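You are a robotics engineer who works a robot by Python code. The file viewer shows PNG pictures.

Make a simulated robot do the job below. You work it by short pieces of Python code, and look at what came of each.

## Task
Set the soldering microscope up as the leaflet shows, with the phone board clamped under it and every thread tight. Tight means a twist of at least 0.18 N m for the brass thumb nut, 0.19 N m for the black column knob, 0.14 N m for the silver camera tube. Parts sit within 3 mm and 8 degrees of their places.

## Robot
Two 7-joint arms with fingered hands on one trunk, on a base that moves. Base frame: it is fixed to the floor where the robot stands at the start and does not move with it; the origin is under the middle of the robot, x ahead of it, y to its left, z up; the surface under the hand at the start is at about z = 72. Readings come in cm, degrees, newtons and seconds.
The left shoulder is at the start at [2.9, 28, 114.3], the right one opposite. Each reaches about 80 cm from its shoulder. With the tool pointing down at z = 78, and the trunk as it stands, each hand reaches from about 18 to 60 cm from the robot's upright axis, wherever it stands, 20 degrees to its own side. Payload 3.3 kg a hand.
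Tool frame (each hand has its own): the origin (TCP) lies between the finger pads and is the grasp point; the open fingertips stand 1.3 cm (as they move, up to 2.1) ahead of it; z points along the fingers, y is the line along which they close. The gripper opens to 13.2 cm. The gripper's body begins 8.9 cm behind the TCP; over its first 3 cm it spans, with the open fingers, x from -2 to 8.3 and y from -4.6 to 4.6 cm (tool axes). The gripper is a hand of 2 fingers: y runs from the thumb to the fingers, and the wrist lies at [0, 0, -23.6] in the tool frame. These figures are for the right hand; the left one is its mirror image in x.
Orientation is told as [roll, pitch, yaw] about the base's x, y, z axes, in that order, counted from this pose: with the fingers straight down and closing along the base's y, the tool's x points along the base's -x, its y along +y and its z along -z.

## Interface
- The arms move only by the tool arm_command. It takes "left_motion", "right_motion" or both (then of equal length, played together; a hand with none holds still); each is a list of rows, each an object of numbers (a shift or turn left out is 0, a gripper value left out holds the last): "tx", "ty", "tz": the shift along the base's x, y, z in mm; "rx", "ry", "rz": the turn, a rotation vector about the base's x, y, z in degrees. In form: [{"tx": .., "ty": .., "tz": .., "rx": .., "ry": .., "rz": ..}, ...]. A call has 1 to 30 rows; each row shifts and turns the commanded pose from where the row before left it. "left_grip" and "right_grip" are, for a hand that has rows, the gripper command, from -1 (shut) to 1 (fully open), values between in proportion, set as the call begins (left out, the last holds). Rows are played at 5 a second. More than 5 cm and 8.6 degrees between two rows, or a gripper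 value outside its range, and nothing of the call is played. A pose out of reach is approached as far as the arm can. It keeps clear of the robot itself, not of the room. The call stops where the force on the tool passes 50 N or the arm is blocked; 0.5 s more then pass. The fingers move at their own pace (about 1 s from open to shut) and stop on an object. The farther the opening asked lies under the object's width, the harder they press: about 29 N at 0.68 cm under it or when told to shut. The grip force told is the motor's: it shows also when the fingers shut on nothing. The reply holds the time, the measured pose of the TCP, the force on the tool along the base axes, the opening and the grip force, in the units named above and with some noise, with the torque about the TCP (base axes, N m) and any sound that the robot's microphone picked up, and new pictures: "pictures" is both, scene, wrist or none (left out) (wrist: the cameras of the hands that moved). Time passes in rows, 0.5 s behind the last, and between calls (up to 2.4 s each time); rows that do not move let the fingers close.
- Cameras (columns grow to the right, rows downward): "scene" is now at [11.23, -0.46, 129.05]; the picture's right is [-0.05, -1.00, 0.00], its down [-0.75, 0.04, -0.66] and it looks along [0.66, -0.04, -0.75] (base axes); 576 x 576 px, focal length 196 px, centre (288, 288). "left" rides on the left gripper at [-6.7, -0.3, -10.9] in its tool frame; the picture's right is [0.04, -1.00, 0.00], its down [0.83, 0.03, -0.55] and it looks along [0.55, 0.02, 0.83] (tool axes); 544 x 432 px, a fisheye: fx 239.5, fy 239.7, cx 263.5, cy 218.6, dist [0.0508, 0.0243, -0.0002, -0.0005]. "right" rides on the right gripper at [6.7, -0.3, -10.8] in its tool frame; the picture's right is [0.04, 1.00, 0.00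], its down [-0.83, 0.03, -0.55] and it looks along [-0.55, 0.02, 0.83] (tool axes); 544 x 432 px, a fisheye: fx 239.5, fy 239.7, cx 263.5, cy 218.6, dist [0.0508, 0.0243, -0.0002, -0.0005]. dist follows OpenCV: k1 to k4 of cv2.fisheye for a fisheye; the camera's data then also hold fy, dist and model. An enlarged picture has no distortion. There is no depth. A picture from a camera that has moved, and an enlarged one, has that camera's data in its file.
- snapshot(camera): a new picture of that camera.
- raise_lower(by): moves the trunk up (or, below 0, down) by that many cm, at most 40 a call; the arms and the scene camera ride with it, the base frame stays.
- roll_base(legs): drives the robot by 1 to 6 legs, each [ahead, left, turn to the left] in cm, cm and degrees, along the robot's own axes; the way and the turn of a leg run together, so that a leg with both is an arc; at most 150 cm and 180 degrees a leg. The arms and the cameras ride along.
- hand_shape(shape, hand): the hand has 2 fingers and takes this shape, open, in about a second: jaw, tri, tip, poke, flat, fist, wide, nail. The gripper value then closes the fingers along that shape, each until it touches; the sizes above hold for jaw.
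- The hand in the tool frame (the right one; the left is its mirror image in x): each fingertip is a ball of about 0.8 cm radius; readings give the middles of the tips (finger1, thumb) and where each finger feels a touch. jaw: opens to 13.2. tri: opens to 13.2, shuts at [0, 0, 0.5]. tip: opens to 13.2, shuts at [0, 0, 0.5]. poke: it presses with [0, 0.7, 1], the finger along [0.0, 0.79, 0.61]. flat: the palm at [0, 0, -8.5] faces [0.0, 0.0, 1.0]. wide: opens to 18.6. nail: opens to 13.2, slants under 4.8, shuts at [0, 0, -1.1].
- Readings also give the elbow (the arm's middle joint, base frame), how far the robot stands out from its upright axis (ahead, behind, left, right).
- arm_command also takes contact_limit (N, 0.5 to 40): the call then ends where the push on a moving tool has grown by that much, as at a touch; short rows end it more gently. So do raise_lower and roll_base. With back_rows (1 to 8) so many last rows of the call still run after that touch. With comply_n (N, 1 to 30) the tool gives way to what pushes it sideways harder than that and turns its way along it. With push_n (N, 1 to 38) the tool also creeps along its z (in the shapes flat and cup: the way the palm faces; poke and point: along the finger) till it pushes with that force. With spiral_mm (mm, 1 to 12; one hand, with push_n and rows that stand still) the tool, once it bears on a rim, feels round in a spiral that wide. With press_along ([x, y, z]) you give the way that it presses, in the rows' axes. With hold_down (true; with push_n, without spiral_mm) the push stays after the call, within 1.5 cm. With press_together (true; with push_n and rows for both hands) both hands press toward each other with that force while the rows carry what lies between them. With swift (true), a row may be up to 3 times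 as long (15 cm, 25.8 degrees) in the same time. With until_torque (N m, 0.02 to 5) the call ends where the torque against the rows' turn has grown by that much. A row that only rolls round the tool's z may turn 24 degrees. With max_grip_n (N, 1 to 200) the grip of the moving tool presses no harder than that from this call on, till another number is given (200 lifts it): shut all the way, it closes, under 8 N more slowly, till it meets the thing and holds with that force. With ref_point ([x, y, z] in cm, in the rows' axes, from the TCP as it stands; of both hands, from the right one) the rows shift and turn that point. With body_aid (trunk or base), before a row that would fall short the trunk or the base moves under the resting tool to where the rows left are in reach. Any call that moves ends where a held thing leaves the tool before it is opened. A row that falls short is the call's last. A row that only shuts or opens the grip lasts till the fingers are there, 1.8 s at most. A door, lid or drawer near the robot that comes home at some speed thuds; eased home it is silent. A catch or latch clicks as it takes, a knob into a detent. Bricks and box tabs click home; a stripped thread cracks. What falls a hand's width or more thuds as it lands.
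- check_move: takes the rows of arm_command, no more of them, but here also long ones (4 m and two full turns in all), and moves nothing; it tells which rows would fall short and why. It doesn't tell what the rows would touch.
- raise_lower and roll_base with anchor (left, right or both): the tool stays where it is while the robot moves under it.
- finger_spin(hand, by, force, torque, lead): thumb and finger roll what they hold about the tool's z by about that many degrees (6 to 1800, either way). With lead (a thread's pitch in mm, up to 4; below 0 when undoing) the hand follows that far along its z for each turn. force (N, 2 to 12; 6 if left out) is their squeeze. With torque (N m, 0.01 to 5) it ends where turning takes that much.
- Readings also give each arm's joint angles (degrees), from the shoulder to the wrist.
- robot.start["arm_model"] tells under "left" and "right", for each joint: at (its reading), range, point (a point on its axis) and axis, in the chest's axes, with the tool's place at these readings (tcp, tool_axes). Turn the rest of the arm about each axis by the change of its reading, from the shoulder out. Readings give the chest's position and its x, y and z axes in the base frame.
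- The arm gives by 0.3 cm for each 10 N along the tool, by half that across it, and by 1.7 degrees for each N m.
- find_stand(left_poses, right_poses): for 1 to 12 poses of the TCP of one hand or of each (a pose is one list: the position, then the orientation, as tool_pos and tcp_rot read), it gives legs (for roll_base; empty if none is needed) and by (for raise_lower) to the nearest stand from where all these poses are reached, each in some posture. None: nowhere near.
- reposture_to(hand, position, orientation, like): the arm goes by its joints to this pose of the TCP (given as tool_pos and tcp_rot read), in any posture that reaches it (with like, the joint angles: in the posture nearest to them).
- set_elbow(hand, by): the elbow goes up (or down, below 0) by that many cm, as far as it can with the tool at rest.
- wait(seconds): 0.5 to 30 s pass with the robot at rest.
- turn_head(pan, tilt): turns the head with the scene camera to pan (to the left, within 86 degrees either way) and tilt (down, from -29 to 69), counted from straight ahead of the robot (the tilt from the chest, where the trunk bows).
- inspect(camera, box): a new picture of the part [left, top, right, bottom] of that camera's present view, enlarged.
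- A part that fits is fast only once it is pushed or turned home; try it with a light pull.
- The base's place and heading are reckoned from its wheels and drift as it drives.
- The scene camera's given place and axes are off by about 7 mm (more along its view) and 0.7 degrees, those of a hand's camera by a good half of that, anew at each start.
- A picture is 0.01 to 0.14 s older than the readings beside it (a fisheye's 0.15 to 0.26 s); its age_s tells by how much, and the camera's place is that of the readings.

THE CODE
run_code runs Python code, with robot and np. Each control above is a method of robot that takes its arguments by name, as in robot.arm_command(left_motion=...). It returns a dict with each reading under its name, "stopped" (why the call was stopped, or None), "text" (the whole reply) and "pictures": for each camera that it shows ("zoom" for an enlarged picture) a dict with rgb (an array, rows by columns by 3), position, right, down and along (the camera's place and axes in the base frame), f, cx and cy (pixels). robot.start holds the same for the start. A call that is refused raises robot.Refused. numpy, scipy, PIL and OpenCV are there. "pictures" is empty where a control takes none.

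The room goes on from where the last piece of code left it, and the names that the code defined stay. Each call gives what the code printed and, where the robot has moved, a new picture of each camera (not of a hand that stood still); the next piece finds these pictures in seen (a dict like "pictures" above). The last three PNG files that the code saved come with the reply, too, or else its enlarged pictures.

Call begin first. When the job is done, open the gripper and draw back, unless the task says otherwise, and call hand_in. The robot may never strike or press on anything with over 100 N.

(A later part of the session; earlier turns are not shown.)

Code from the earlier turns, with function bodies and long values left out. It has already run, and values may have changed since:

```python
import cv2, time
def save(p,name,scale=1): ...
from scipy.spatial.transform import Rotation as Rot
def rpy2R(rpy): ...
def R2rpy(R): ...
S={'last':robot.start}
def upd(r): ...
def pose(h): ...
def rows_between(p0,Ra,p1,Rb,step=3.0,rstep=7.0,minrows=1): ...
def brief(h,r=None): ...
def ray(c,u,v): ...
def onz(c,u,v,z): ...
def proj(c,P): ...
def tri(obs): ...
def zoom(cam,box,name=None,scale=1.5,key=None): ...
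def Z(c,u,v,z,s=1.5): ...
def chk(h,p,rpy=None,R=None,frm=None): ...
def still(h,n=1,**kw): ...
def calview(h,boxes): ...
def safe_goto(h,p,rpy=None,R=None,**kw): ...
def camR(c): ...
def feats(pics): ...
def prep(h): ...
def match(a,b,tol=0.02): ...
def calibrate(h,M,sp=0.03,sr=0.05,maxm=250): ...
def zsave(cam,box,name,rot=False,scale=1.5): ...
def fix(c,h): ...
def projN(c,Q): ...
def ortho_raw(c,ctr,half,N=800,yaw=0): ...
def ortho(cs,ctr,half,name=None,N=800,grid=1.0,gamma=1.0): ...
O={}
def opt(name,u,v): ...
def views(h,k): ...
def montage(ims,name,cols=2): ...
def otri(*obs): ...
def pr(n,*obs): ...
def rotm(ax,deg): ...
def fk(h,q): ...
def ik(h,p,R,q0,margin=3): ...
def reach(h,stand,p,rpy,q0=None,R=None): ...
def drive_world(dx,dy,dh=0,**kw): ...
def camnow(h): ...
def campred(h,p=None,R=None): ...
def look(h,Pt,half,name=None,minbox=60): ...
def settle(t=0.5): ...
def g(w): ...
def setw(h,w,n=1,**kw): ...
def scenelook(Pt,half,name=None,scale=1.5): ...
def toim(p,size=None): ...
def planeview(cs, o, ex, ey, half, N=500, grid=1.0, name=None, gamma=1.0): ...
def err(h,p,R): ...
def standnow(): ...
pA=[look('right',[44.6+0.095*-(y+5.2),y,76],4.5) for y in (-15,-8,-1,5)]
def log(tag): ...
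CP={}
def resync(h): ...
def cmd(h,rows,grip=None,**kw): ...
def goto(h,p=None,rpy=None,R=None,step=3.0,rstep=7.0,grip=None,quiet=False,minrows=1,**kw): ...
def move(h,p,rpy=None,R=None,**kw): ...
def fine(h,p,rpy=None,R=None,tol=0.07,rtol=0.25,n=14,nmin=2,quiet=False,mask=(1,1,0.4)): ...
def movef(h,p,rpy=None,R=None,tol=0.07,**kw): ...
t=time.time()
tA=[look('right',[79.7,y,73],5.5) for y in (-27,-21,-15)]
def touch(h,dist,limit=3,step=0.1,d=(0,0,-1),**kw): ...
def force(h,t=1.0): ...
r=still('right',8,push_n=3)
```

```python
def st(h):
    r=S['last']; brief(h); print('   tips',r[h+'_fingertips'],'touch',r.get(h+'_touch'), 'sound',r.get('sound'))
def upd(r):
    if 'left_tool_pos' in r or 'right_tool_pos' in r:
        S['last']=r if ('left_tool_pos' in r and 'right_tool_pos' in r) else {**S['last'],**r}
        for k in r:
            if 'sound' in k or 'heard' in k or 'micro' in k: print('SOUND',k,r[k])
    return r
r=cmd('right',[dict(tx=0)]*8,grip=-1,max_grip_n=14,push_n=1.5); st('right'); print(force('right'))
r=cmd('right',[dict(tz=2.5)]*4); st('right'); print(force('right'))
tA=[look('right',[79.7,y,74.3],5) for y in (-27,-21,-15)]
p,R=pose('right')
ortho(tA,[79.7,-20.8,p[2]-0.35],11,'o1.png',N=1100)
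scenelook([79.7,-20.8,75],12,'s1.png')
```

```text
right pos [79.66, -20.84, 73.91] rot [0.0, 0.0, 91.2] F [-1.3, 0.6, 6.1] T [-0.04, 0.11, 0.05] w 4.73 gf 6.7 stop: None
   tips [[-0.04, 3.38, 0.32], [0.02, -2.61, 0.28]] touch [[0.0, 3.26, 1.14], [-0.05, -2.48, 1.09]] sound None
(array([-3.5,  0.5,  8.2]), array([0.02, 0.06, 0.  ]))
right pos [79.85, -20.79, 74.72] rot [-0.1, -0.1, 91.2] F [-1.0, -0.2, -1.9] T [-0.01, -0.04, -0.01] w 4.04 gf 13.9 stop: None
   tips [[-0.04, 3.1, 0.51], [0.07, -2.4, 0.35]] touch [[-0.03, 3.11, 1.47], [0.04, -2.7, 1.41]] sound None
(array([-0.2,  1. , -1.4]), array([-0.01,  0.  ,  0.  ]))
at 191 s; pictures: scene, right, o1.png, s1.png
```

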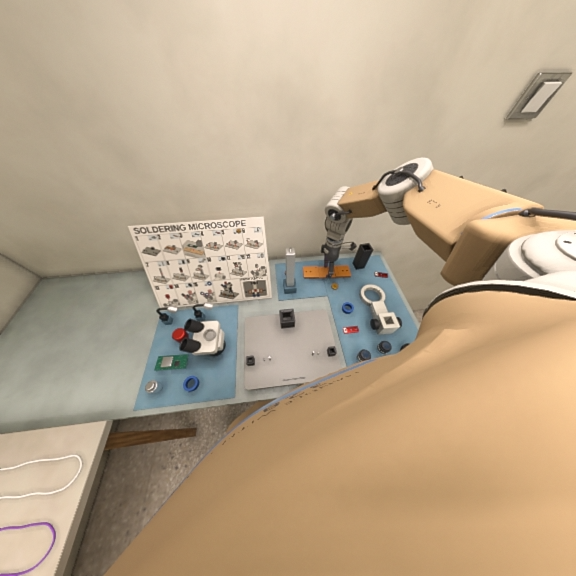

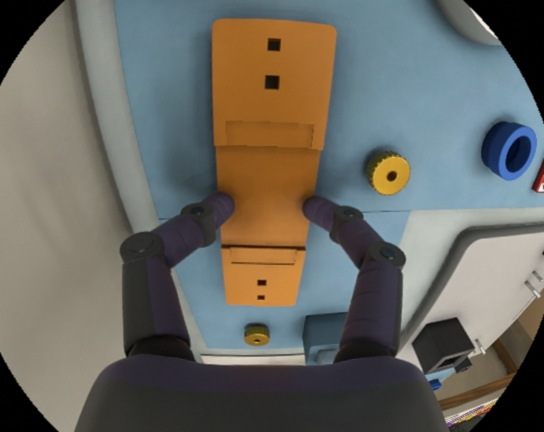

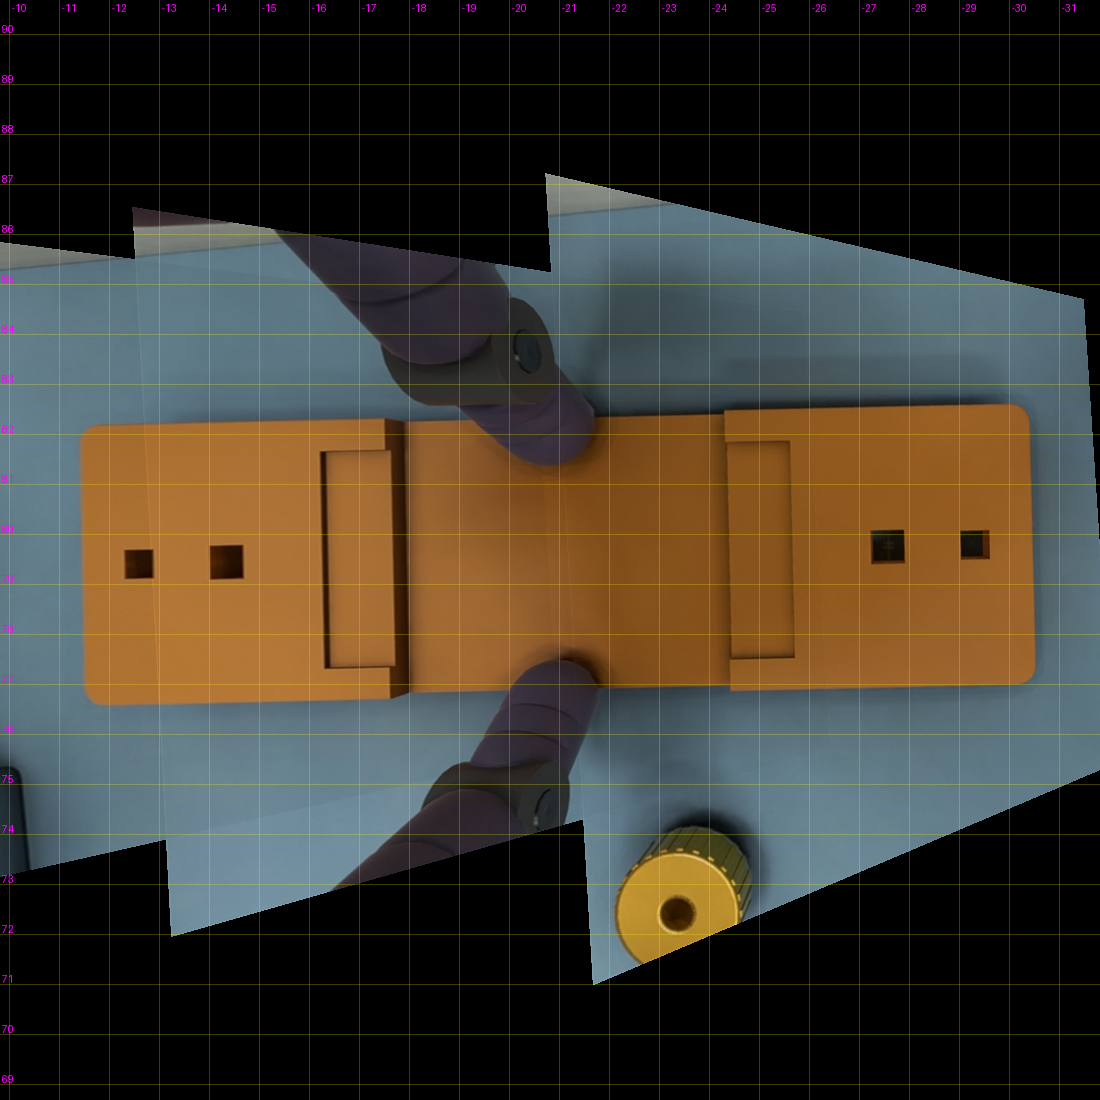

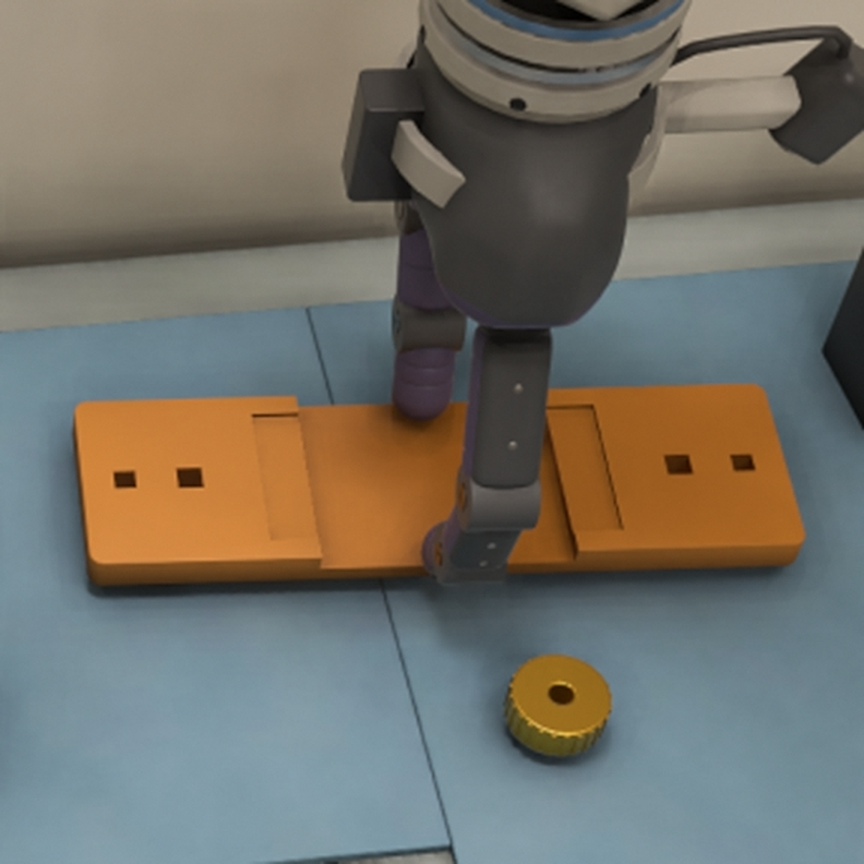

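```python
for i in range(2):
    settle(2); st('right')
cmd('right',[dict(tz=5),dict(tz=-5),dict(tz=5),dict(tz=-5),dict(tz=5)]); st('right')
settle(3); st('right')
tA=[look('right',[79.7,y,74.6],5) for y in (-27,-21,-15)]
p,R=pose('right')
ortho(tA,[79.7,-20.8,p[2]-0.64],11,'o1.png',N=1100)
```

```text
right pos [79.84, -20.78, 74.73] rot [-0.1, -0.1, 91.2] F [0.1, -0.2, -1.7] T [0.0, 0.0, 0.0] w 4.04 gf 14.5 stop: None
   tips [[-0.04, 3.1, 0.51], [0.07, -2.4, 0.35]] touch [[0.03, 3.11, 1.37], [-0.07, -2.67, 1.37]] sound None
right pos [79.84, -20.78, 74.73] rot [-0.1, -0.1, 91.2] F [0.4, 0.3, -0.8] T [0.01, -0.01, 0.0] w 4.04 gf 14.5 stop: None
   tips [[-0.04, 3.1, 0.51], [0.07, -2.4, 0.35]] touch [[0.02, 3.06, 1.38], [0.06, -2.74, 1.4]] sound None
right pos [79.59, -20.74, 75.26] rot [-0.1, -0.1, 91.2] F [0.2, 0.5, -1.7] T [-0.02, -0.02, 0.0] w 4.04 gf 13.8 stop: None
   tips [[-0.04, 3.1, 0.51], [0.07, -2.4, 0.35]] touch [[0.0, 3.03, 1.37], [-0.05, -2.69, 1.4]] sound None
right pos [79.59, -20.73, 75.24] rot [-0.1, -0.1, 91.2] F [-0.6, -0.7, -0.6] T [0.0, -0.05, 0.01] w 4.04 gf 14.4 stop: None
   tips [[-0.04, 3.1, 0.51], [0.07, -2.4, 0.35]] touch [[0.03, 3.07, 1.39], [-0.01, -2.6, 1.33]] sound None
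at 199 s; pictures: scene, right, o1.png
```

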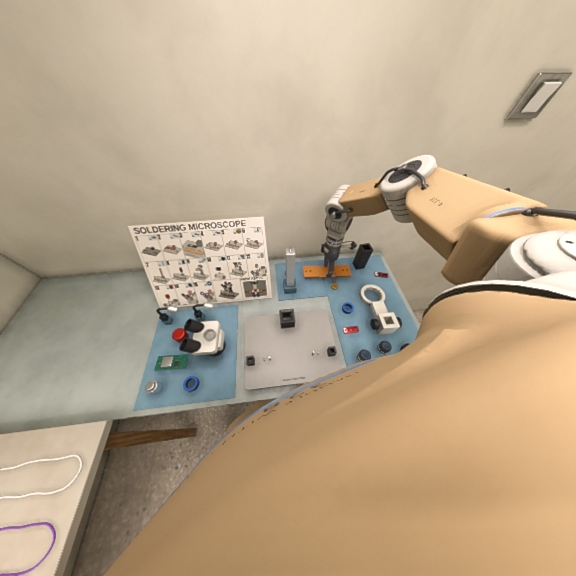

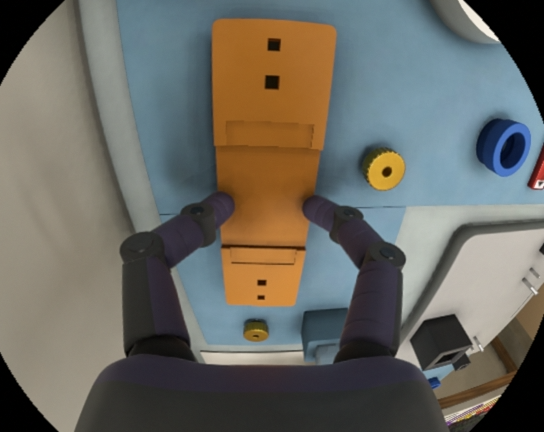

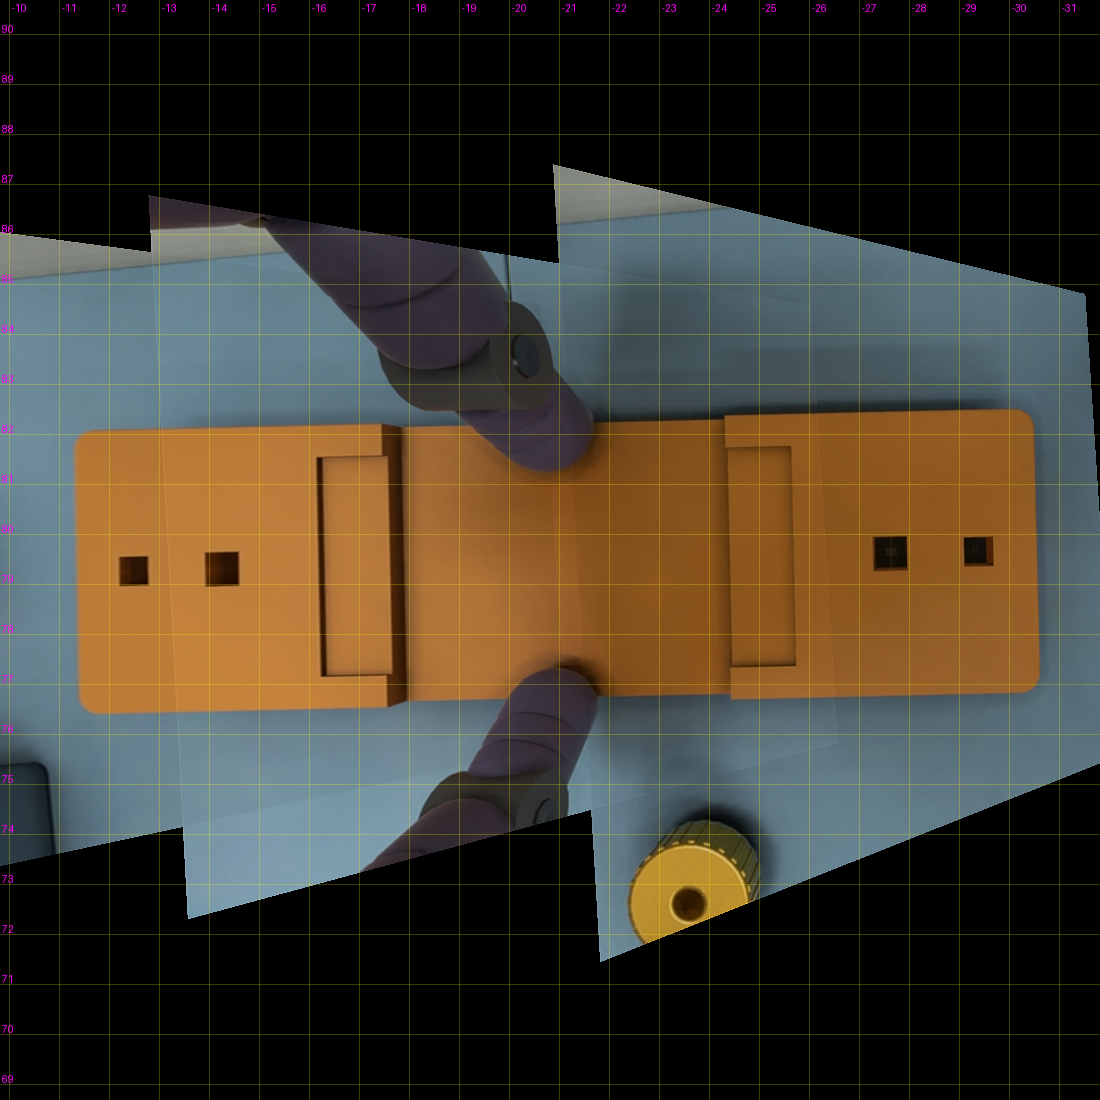

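```python
def optz(name,u,v,z):
    o=np.array(O[name][3][0]['position']); q=opt(name,u,v); return o+(q-o)*(z-o[2])/(q[2]-o[2])
p,R=pose('right')
H=np.array([optz('o1.png',u,v,p[2]-0.79) for u,v in ((134,571),(222,569),(890,553.5),(978.5,551.5))]); print(H)
Ht=(H-p)@R; print(Ht)
def held_target(loc,dirloc,tgt,yawdir,rpy0):
    # tool pose (fingers down) that puts local point at tgt and the local direction along azimuth yawdir
    R=rpy2R(rpy0); d=R@dirloc; a=yawdir-np.degrees(np.arctan2(d[1],d[0])); a=(a+180)%360-180
    R=rotm([0,0,1],a)@R; return np.array(tgt)-R@loc,R
sR=np.array([45.29,-11.90]); sL=np.array([43.96,1.55]); mid=(sR+sL)/2; az=np.degrees(np.arctan2(*(sL-sR)[::-1])); print(mid,az)
pt,Rt=held_target(Ht.mean(0),Ht[0]-Ht[3],[*mid,76.7+1.1+0.5],az,[0,0,95]); print(pt,R2rpy(Rt))
move('right',[79.7,-20.8,82.5],step=1.2)
move('right',[62,-19,82.5],step=1.5)
move('right',[pt[0],pt[1],82.5],R=Rt,step=1.5); st('right')
movef('right',pt,R=Rt,step=1); settle(); st('right')
tA=[look('right',[44.6+0.095*-(y+5.2),y,77.5],4) for y in (-16,-11,-5,1,6)]
ortho(tA,[*mid,76.7],15,'o2.png',N=1300,grid=0)
ortho(tA,[*mid,pt[2]-0.79],15,'o1.png',N=1300)
scenelook([44.6,-5.2,77],14,'s1.png')
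```

```text
[[ 79.259 -12.3    74.45 ]
 [ 79.3   -14.082  74.45 ]
 [ 79.614 -27.608  74.45 ]
 [ 79.654 -29.4    74.45 ]]
[[-8.434  0.155  0.804]
 [-6.651  0.152  0.801]
 [ 6.878  0.122  0.778]
 [ 8.671  0.119  0.775]]
[44.625 -5.175] 95.64732019755058
[44.75  -5.046 79.09 ] [ 0.     0.    95.524]
right pos [44.73, -4.91, 82.64] rot [-0.3, 0.3, 95.5] F [0.5, 0.5, -0.9] T [-0.02, 0.0, -0.01] w 4.01 gf 14.2 stop: None
   tips [[-0.04, 3.1, 0.51], [0.02, -2.53, 0.37]] touch [[0.03, 3.07, 1.45], [-0.05, -2.68, 1.43]] sound None
fine 8 [-0.03  -0.036 -0.   ] [-0.08  -0.209 -0.076] F [-0.1, 0.2, -2.0]
right pos [44.79, -5.01, 79.09] rot [0.2, -0.1, 95.6] F [-0.6, 0.6, -1.8] T [0.01, 0.04, 0.0] w 4.01 gf 13.8 stop: None
   tips [[-0.04, 3.1, 0.51], [0.02, -2.53, 0.37]] touch [[0.03, 3.1, 1.43], [0.02, -2.7, 1.49]] sound None
at 213 s; pictures: scene, right, o2.png, o1.png, s1.png
```

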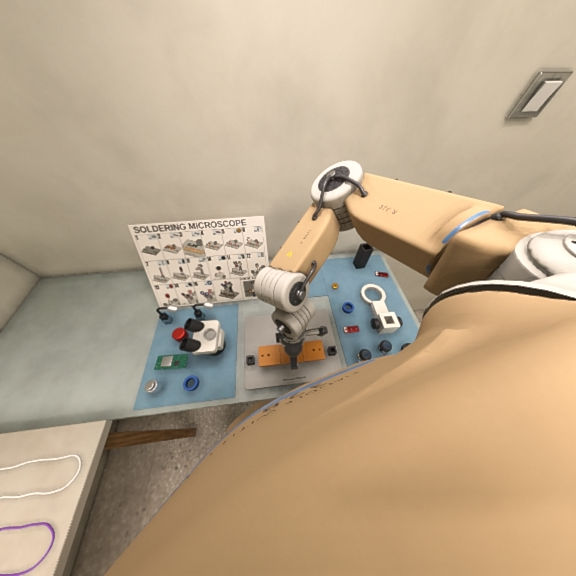

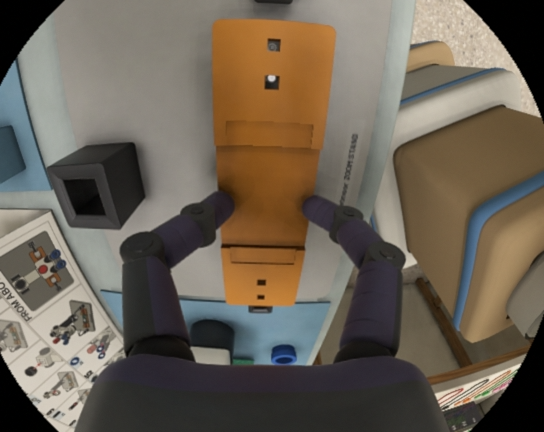

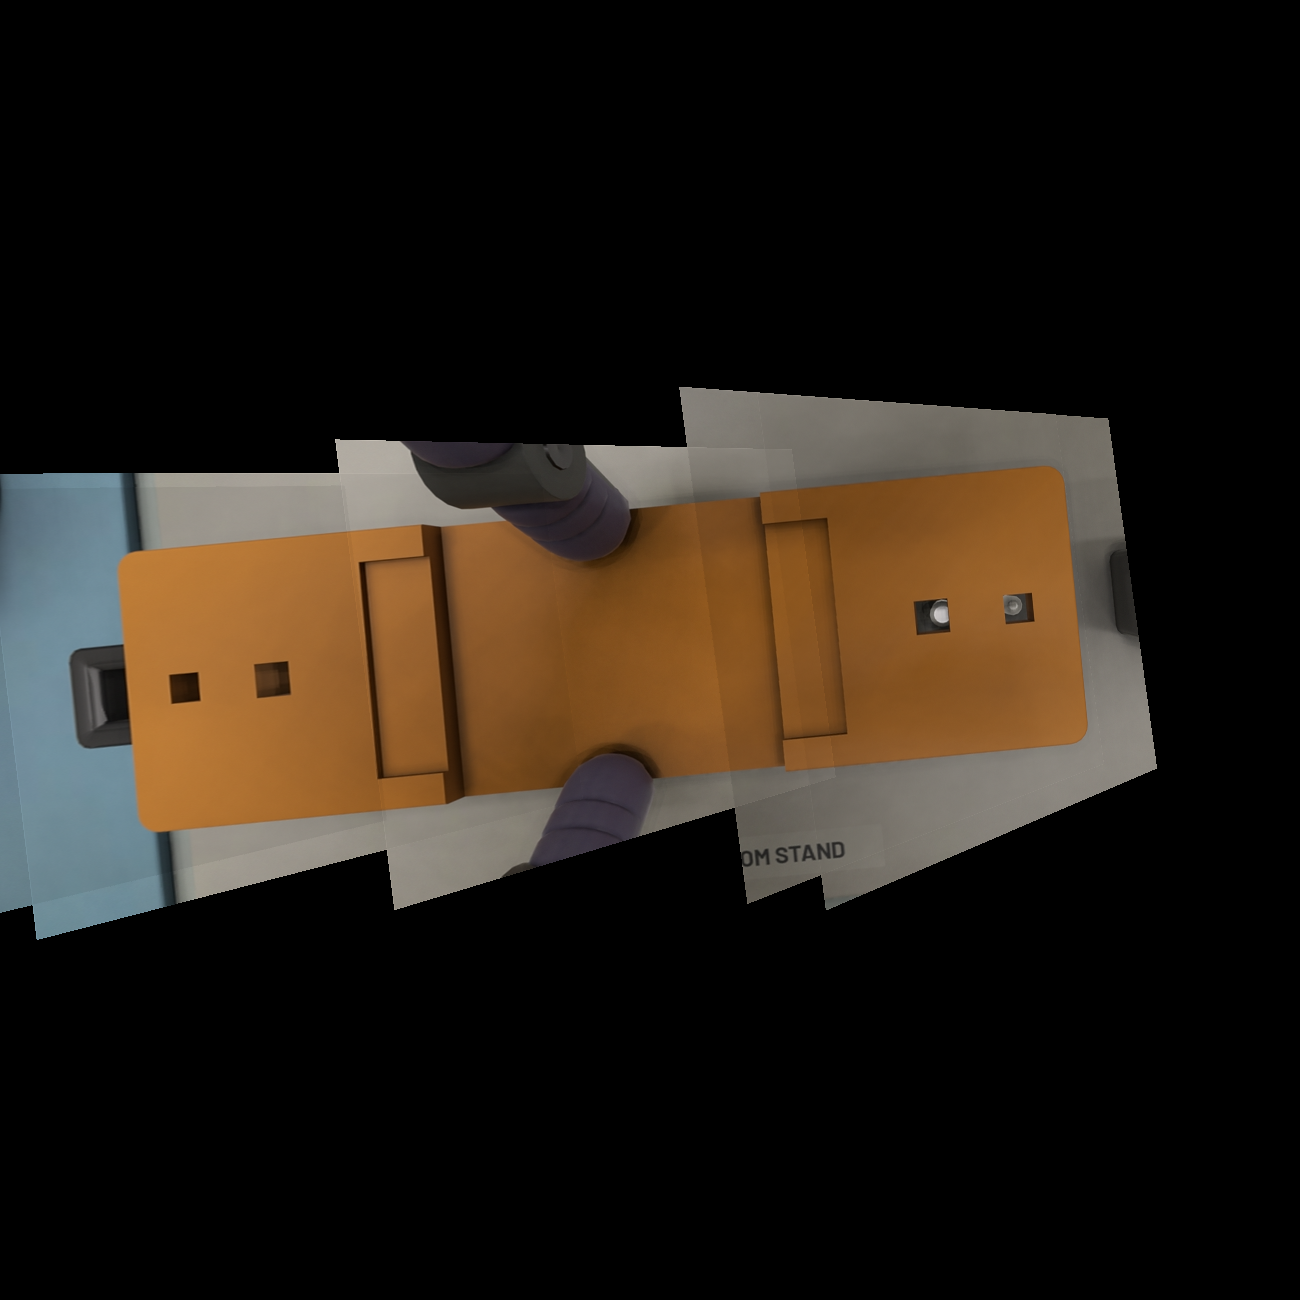

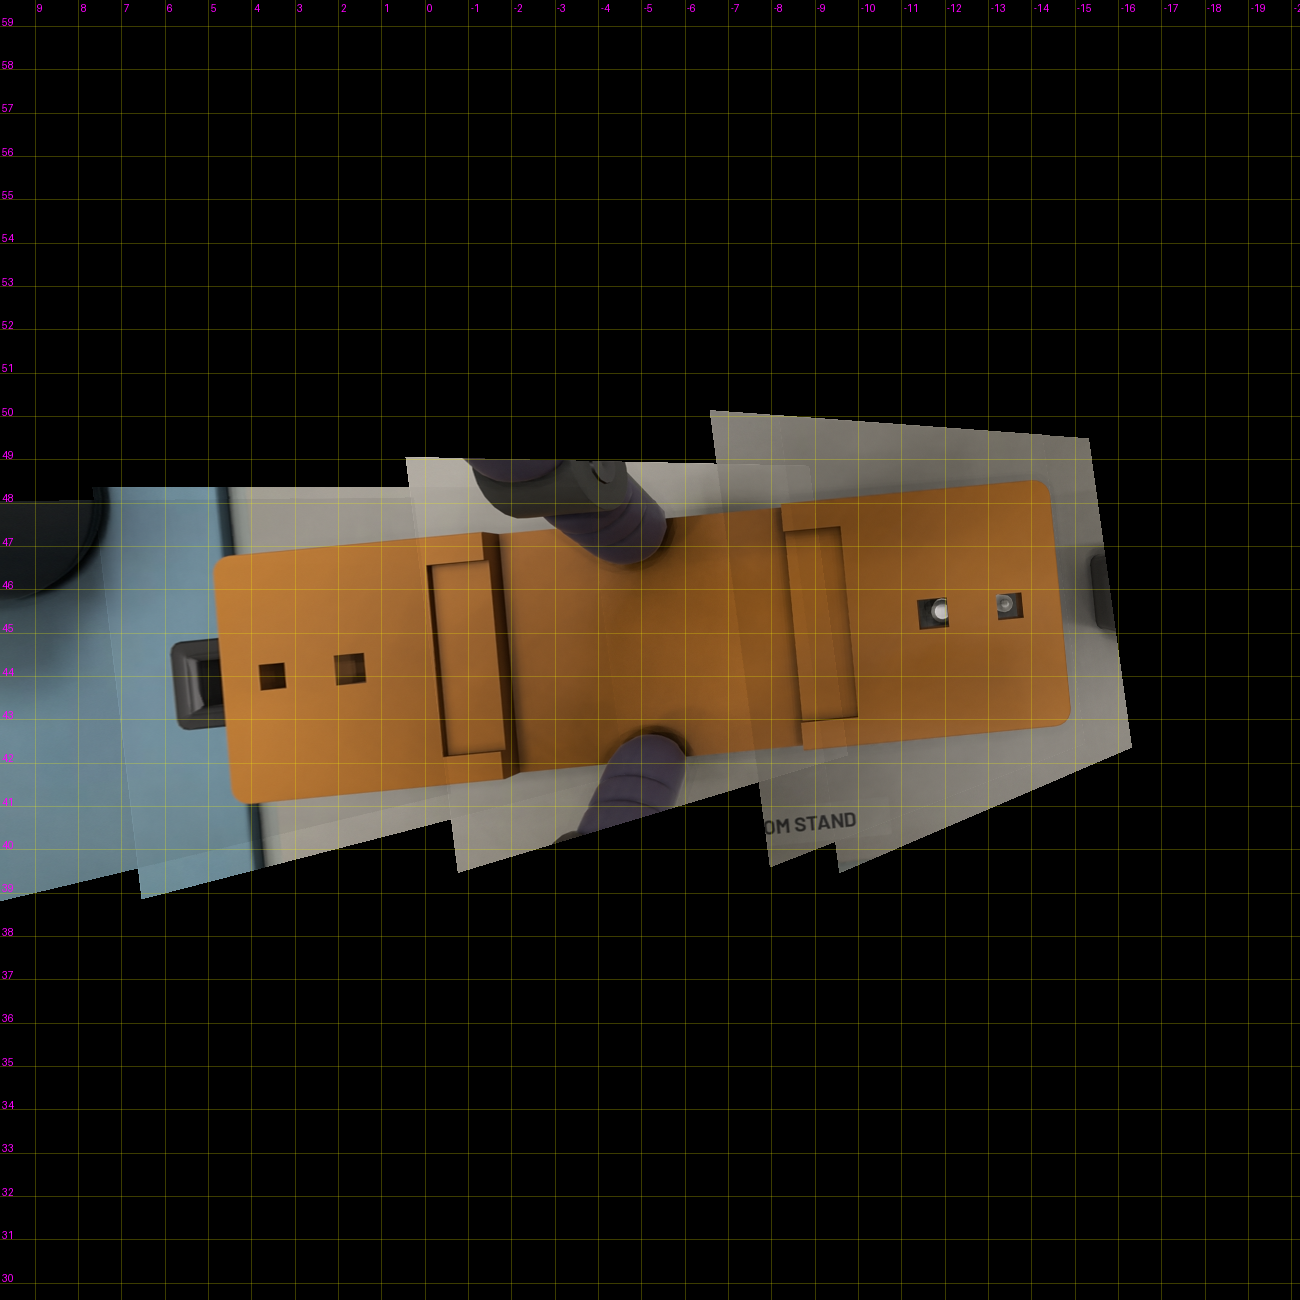

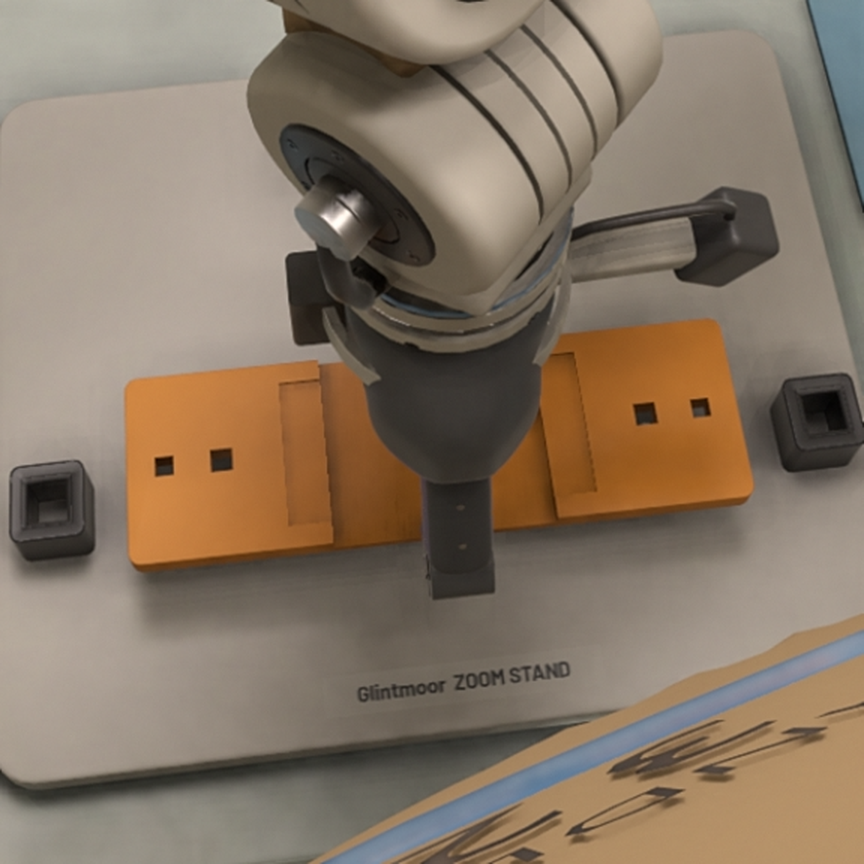

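```python
def gray(im): return cv2.cvtColor(np.asarray(im).astype(np.uint8),cv2.COLOR_RGB2GRAY).astype(np.float32)
def shift_between(A,B,m=40):
    t=A[m:-m,m:-m]; r=cv2.matchTemplate(B,t,cv2.TM_CCOEFF_NORMED); _,mx,_,(x,y)=cv2.minMaxLoc(r)
    def sub(a,b,c): return 0.5*(a-c)/(a-2*b+c)
    dx=sub(r[y,x-1],r[y,x],r[y,x+1]) if 0<x<r.shape[1]-1 else 0; dy=sub(r[y-1,x],r[y,x],r[y+1,x]) if 0<y<r.shape[0]-1 else 0
    return x+dx-m,y+dy-m,mx
pt=pt+np.array([0.02,-0.14,0])
ref=None
for i in range(7):
    if i==0: goto('right',pt,quiet=True)
    else: cmd('right',[dict(tz=0.12*(-1)**i)])
    settle()
    c=look('right',[38.3,-6,74],3.5); im,_=ortho_raw(c,[38.3,-6,74],2.5,N=300); G=gray(im)
    if ref is None: ref=G
    dx,dy,mx=shift_between(ref,G)
    print(pose('right')[0],'apparent shift of lettering x,y',round(-dy/60,3),round(-dx/60,3),round(mx,2))
```

```text
[44.75 -5.25 79.02] apparent shift of lettering x,y -0.0 0.0 1.0
[44.75 -5.25 79.02] apparent shift of lettering x,y 0.001 -0.005 0.99
[44.79 -5.24 79.07] apparent shift of lettering x,y 0.006 -0.003 0.99
[44.79 -5.24 79.07] apparent shift of lettering x,y -0.001 -0.003 0.99
[44.73 -5.22 79.03] apparent shift of lettering x,y -0.001 -0.008 0.98
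[44.74 -5.23 79.03] apparent shift of lettering x,y 0.002 -0.004 0.99
[44.71 -5.14 78.98] apparent shift of lettering x,y 0.056 0.023 0.98
at 220 s; pictures: scene, 487_zoom.png, 490_zoom.png, 493_zoom.png
```

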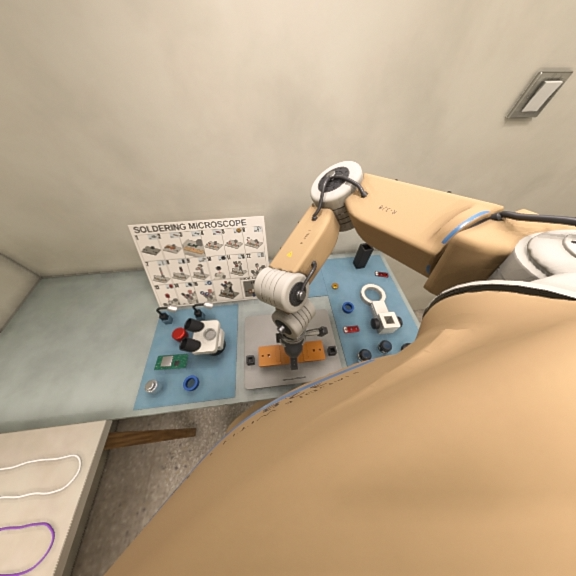

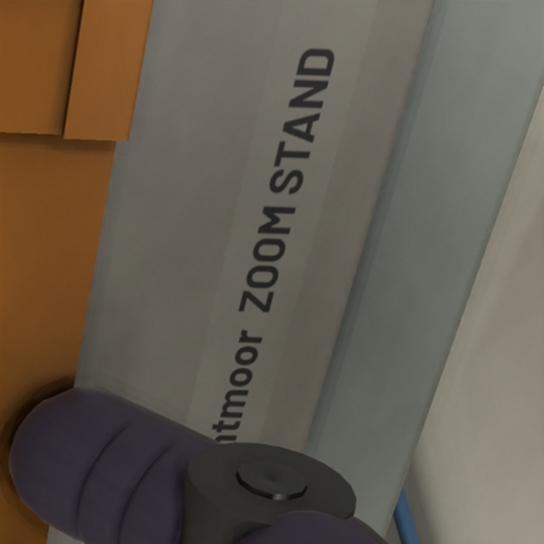

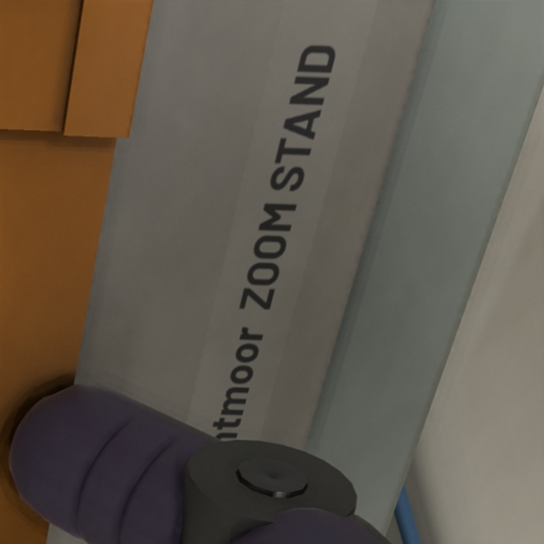

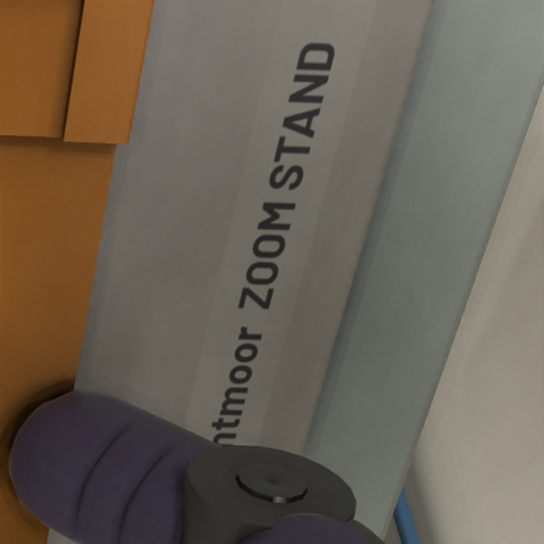

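```python
cmd('right',[dict(tz=-1.5),dict(tz=-1.5)]); settle(); st('right')
c1=look('right',[45.4,-12.5,77.5],2.5); c2=look('right',[43.5,6.5,77],3)
z=pose('right')[0][2]-0.79
montage([ortho(c1,[45.4,-12.5,z],2,N=600,grid=0.5),ortho(c2,[43.8,5.5,z],3,N=600,grid=0.5),ortho(c2,[43.8,6.5,76.55],3,N=600,grid=0.5,gamma=0.6),ortho(pA,[43.8,6.5,76.55],3,N=600,grid=0.5,gamma=0.6)],'m1.png',2)
```

```text
right pos [44.79, -5.18, 78.77] rot [0.2, -0.1, 95.5] F [-0.7, 1.0, -0.3] T [0.0, 0.01, 0.04] w 4.01 gf 14.0 stop: None
   tips [[-0.04, 3.1, 0.51], [0.02, -2.53, 0.37]] touch [[0.0, 3.14, 1.38], [-0.03, -2.75, 1.42]] sound None
at 221 s; pictures: scene, m1.png
```

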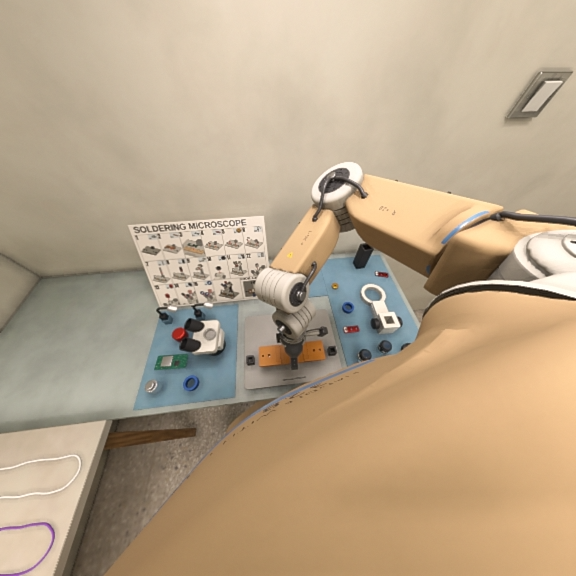

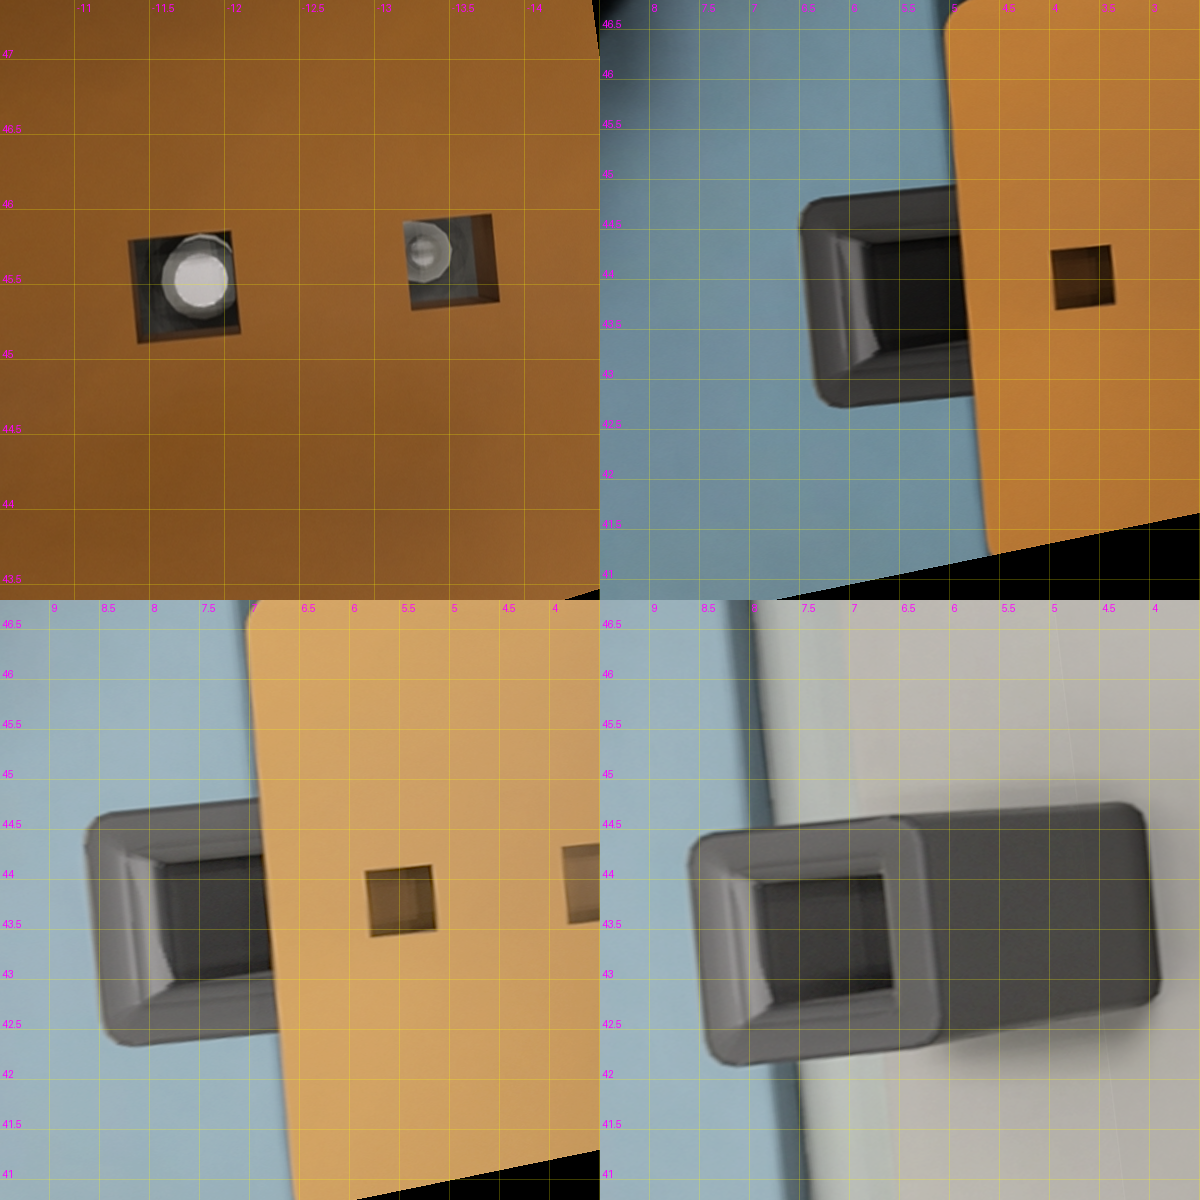

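```python
cmd('right',[dict(tx=0.1,ty=-0.8)]); st('right')
r=touch('right',1.0,2.5,0.07); print(force('right'))
c1=look('right',[45.4,-12.5,76.5],2.5); 
z=pose('right')[0][2]-0.79
ortho(c1,[45.4,-12.5,z],2,'o1.png',N=600,grid=0.5)
scenelook([44.6,-5.2,77],12,'s1.png')
```

```text
right pos [44.79, -5.18, 78.77] rot [0.2, -0.1, 95.6] F [0.0, 0.4, -0.8] T [0.0, 0.0, 0.03] w 4.01 gf 14.1 stop: None
   tips [[-0.04, 3.1, 0.51], [0.02, -2.53, 0.37]] touch [[0.01, 3.05, 1.31], [0.03, -2.66, 1.38]] sound None
right pos [44.76, -5.27, 77.68] rot [0.2, 0.0, 95.6] F [0.4, -0.7, -1.7] T [0.02, 0.02, 0.01] w 4.02 gf 13.8 stop: None
(array([-0.5,  0.1, -1.8]), array([-0.05,  0.01,  0.  ]))
at 225 s; pictures: scene, right, o1.png, s1.png
```

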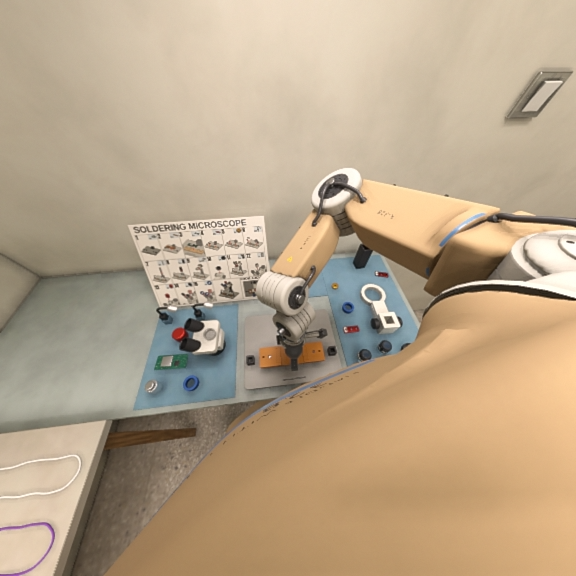

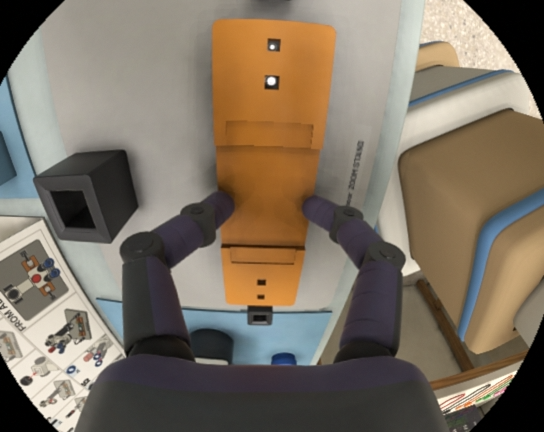

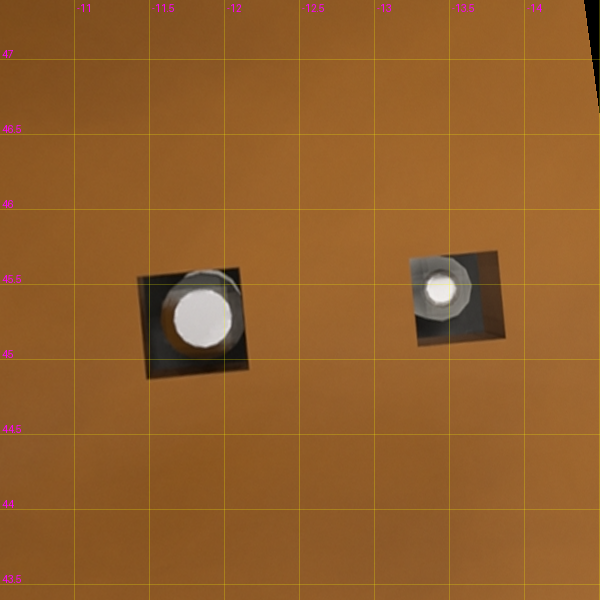

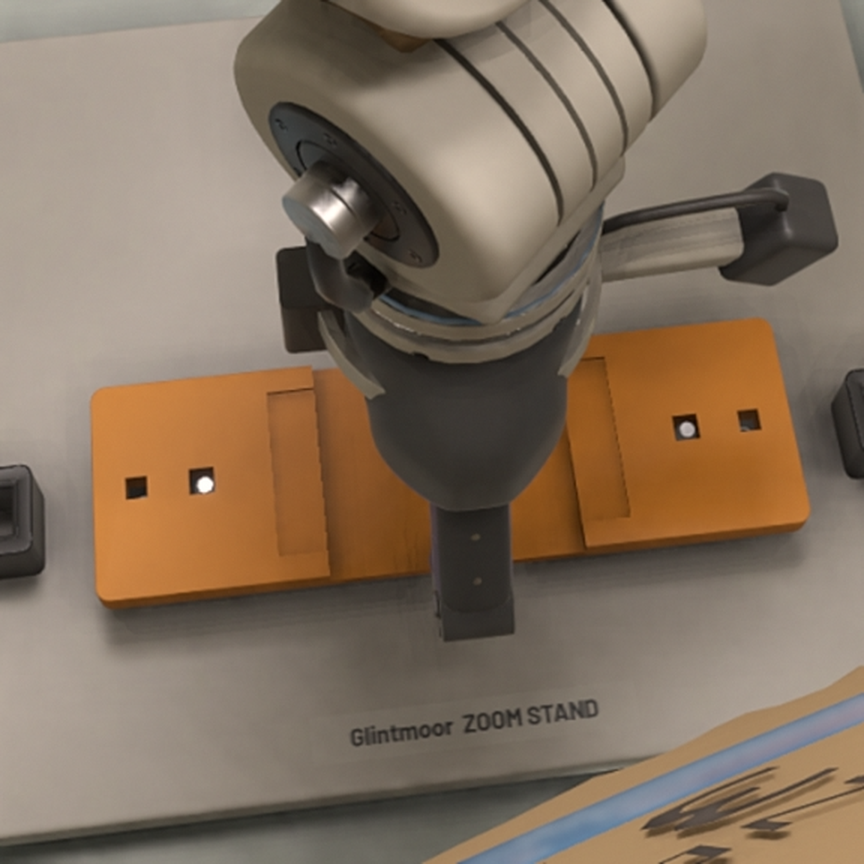

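```python
r=touch('right',2.4,3.5,0.08); print(force('right')); st('right')
scenelook([44.6,-5.2,76],12,'s1.png')
```

```text
right pos [44.76, -5.21, 75.52] rot [0.1, 0.0, 95.5] F [0.5, -1.1, 0.7] T [0.01, -0.05, 0.05] w 3.97 gf 14.4 stop: stopped in row 29 (right hand): the force on the tool changed by as much as was asked; the commanded pose now lies on the row's line, as far along as the tool got
(array([ 0.8, -2. ,  0.5]), array([-0.03, -0.08, -0.01]))
right pos [44.75, -5.2, 75.52] rot [0.1, 0.1, 95.5] F [0.8, -2.0, 0.5] T [-0.03, -0.08, -0.01] w 3.97 gf 14.1 stop: None
   tips [[-0.04, 3.1, 0.51], [0.02, -2.53, 0.37]] touch [[-0.11, 3.11, 1.38], [0.0, -2.74, 1.4]] sound None
at 233 s; pictures: scene, right, s1.png
```

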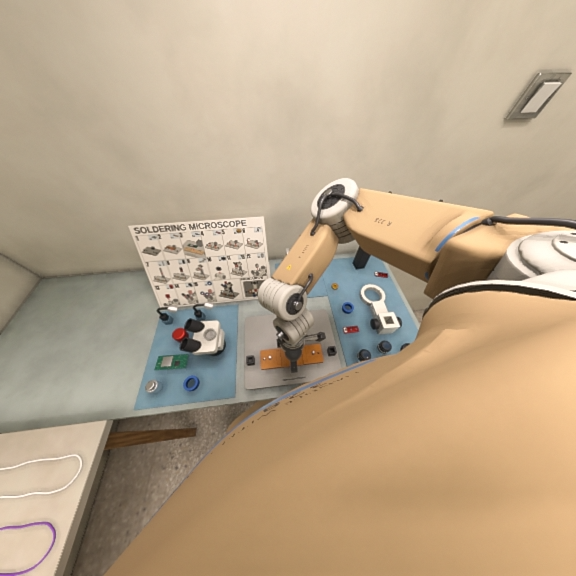

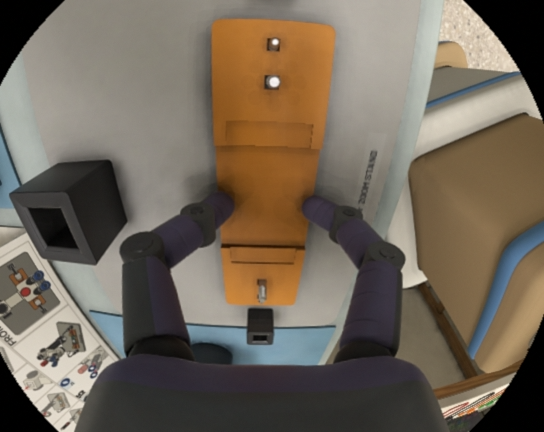

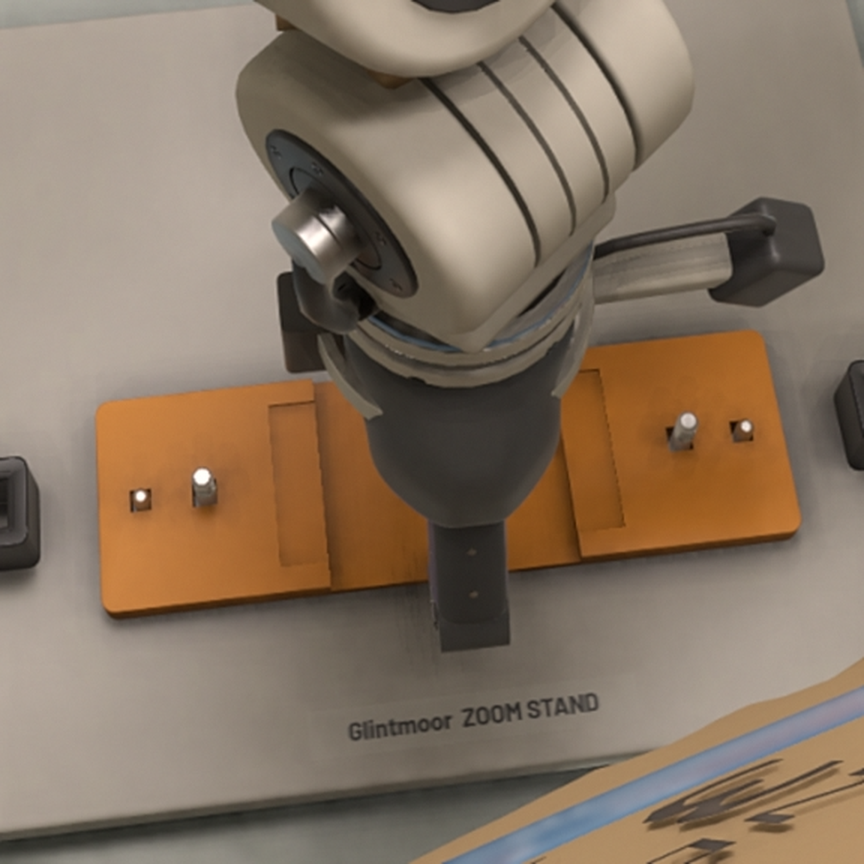

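```python
r=still('right',6,push_n=4); st('right')
cmd('right',[dict(tz=1.5)]); st('right')
setw('right',7.5,2); st('right')
move('right',[44.7,-5.2,83],[0,0,95.5],step=1.5); settle()
pA=[look('right',[44.6+0.095*-(y+5.2),y,75],4.5) for y in (-15,-8,-1,5)]
ortho(pA,[44.6,-5.2,75.0],12,'o1.png',N=1200)
scenelook([44.6,-5.2,76],12,'s1.png')
```

```text
right pos [44.75, -5.2, 75.51] rot [0.1, 0.1, 95.5] F [2.1, -3.3, 2.9] T [-0.02, -0.06, -0.02] w 3.99 gf 13.4 stop: None
   tips [[-0.04, 3.1, 0.51], [0.02, -2.53, 0.37]] touch [[-0.09, 3.12, 1.42], [-0.01, -2.74, 1.38]] sound None
right pos [44.76, -5.2, 75.51] rot [0.2, 0.0, 95.5] F [0.3, -3.1, 1.4] T [-0.06, -0.05, -0.01] w 3.99 gf 14.1 stop: None
   tips [[-0.04, 3.1, 0.51], [0.02, -2.53, 0.37]] touch [[-0.09, 3.1, 1.37], [0.04, -2.68, 1.41]] sound None
right pos [44.75, -5.18, 75.51] rot [0.1, -0.3, 95.4] F [-0.4, -0.3, -0.3] T [-0.02, 0.03, -0.03] w 7.44 gf 0.0 stop: None
   tips [[-0.06, 4.61, 0.6], [-0.04, -4.68, 0.42]] touch None sound None
at 238 s; pictures: scene, right, o1.png, s1.png
```

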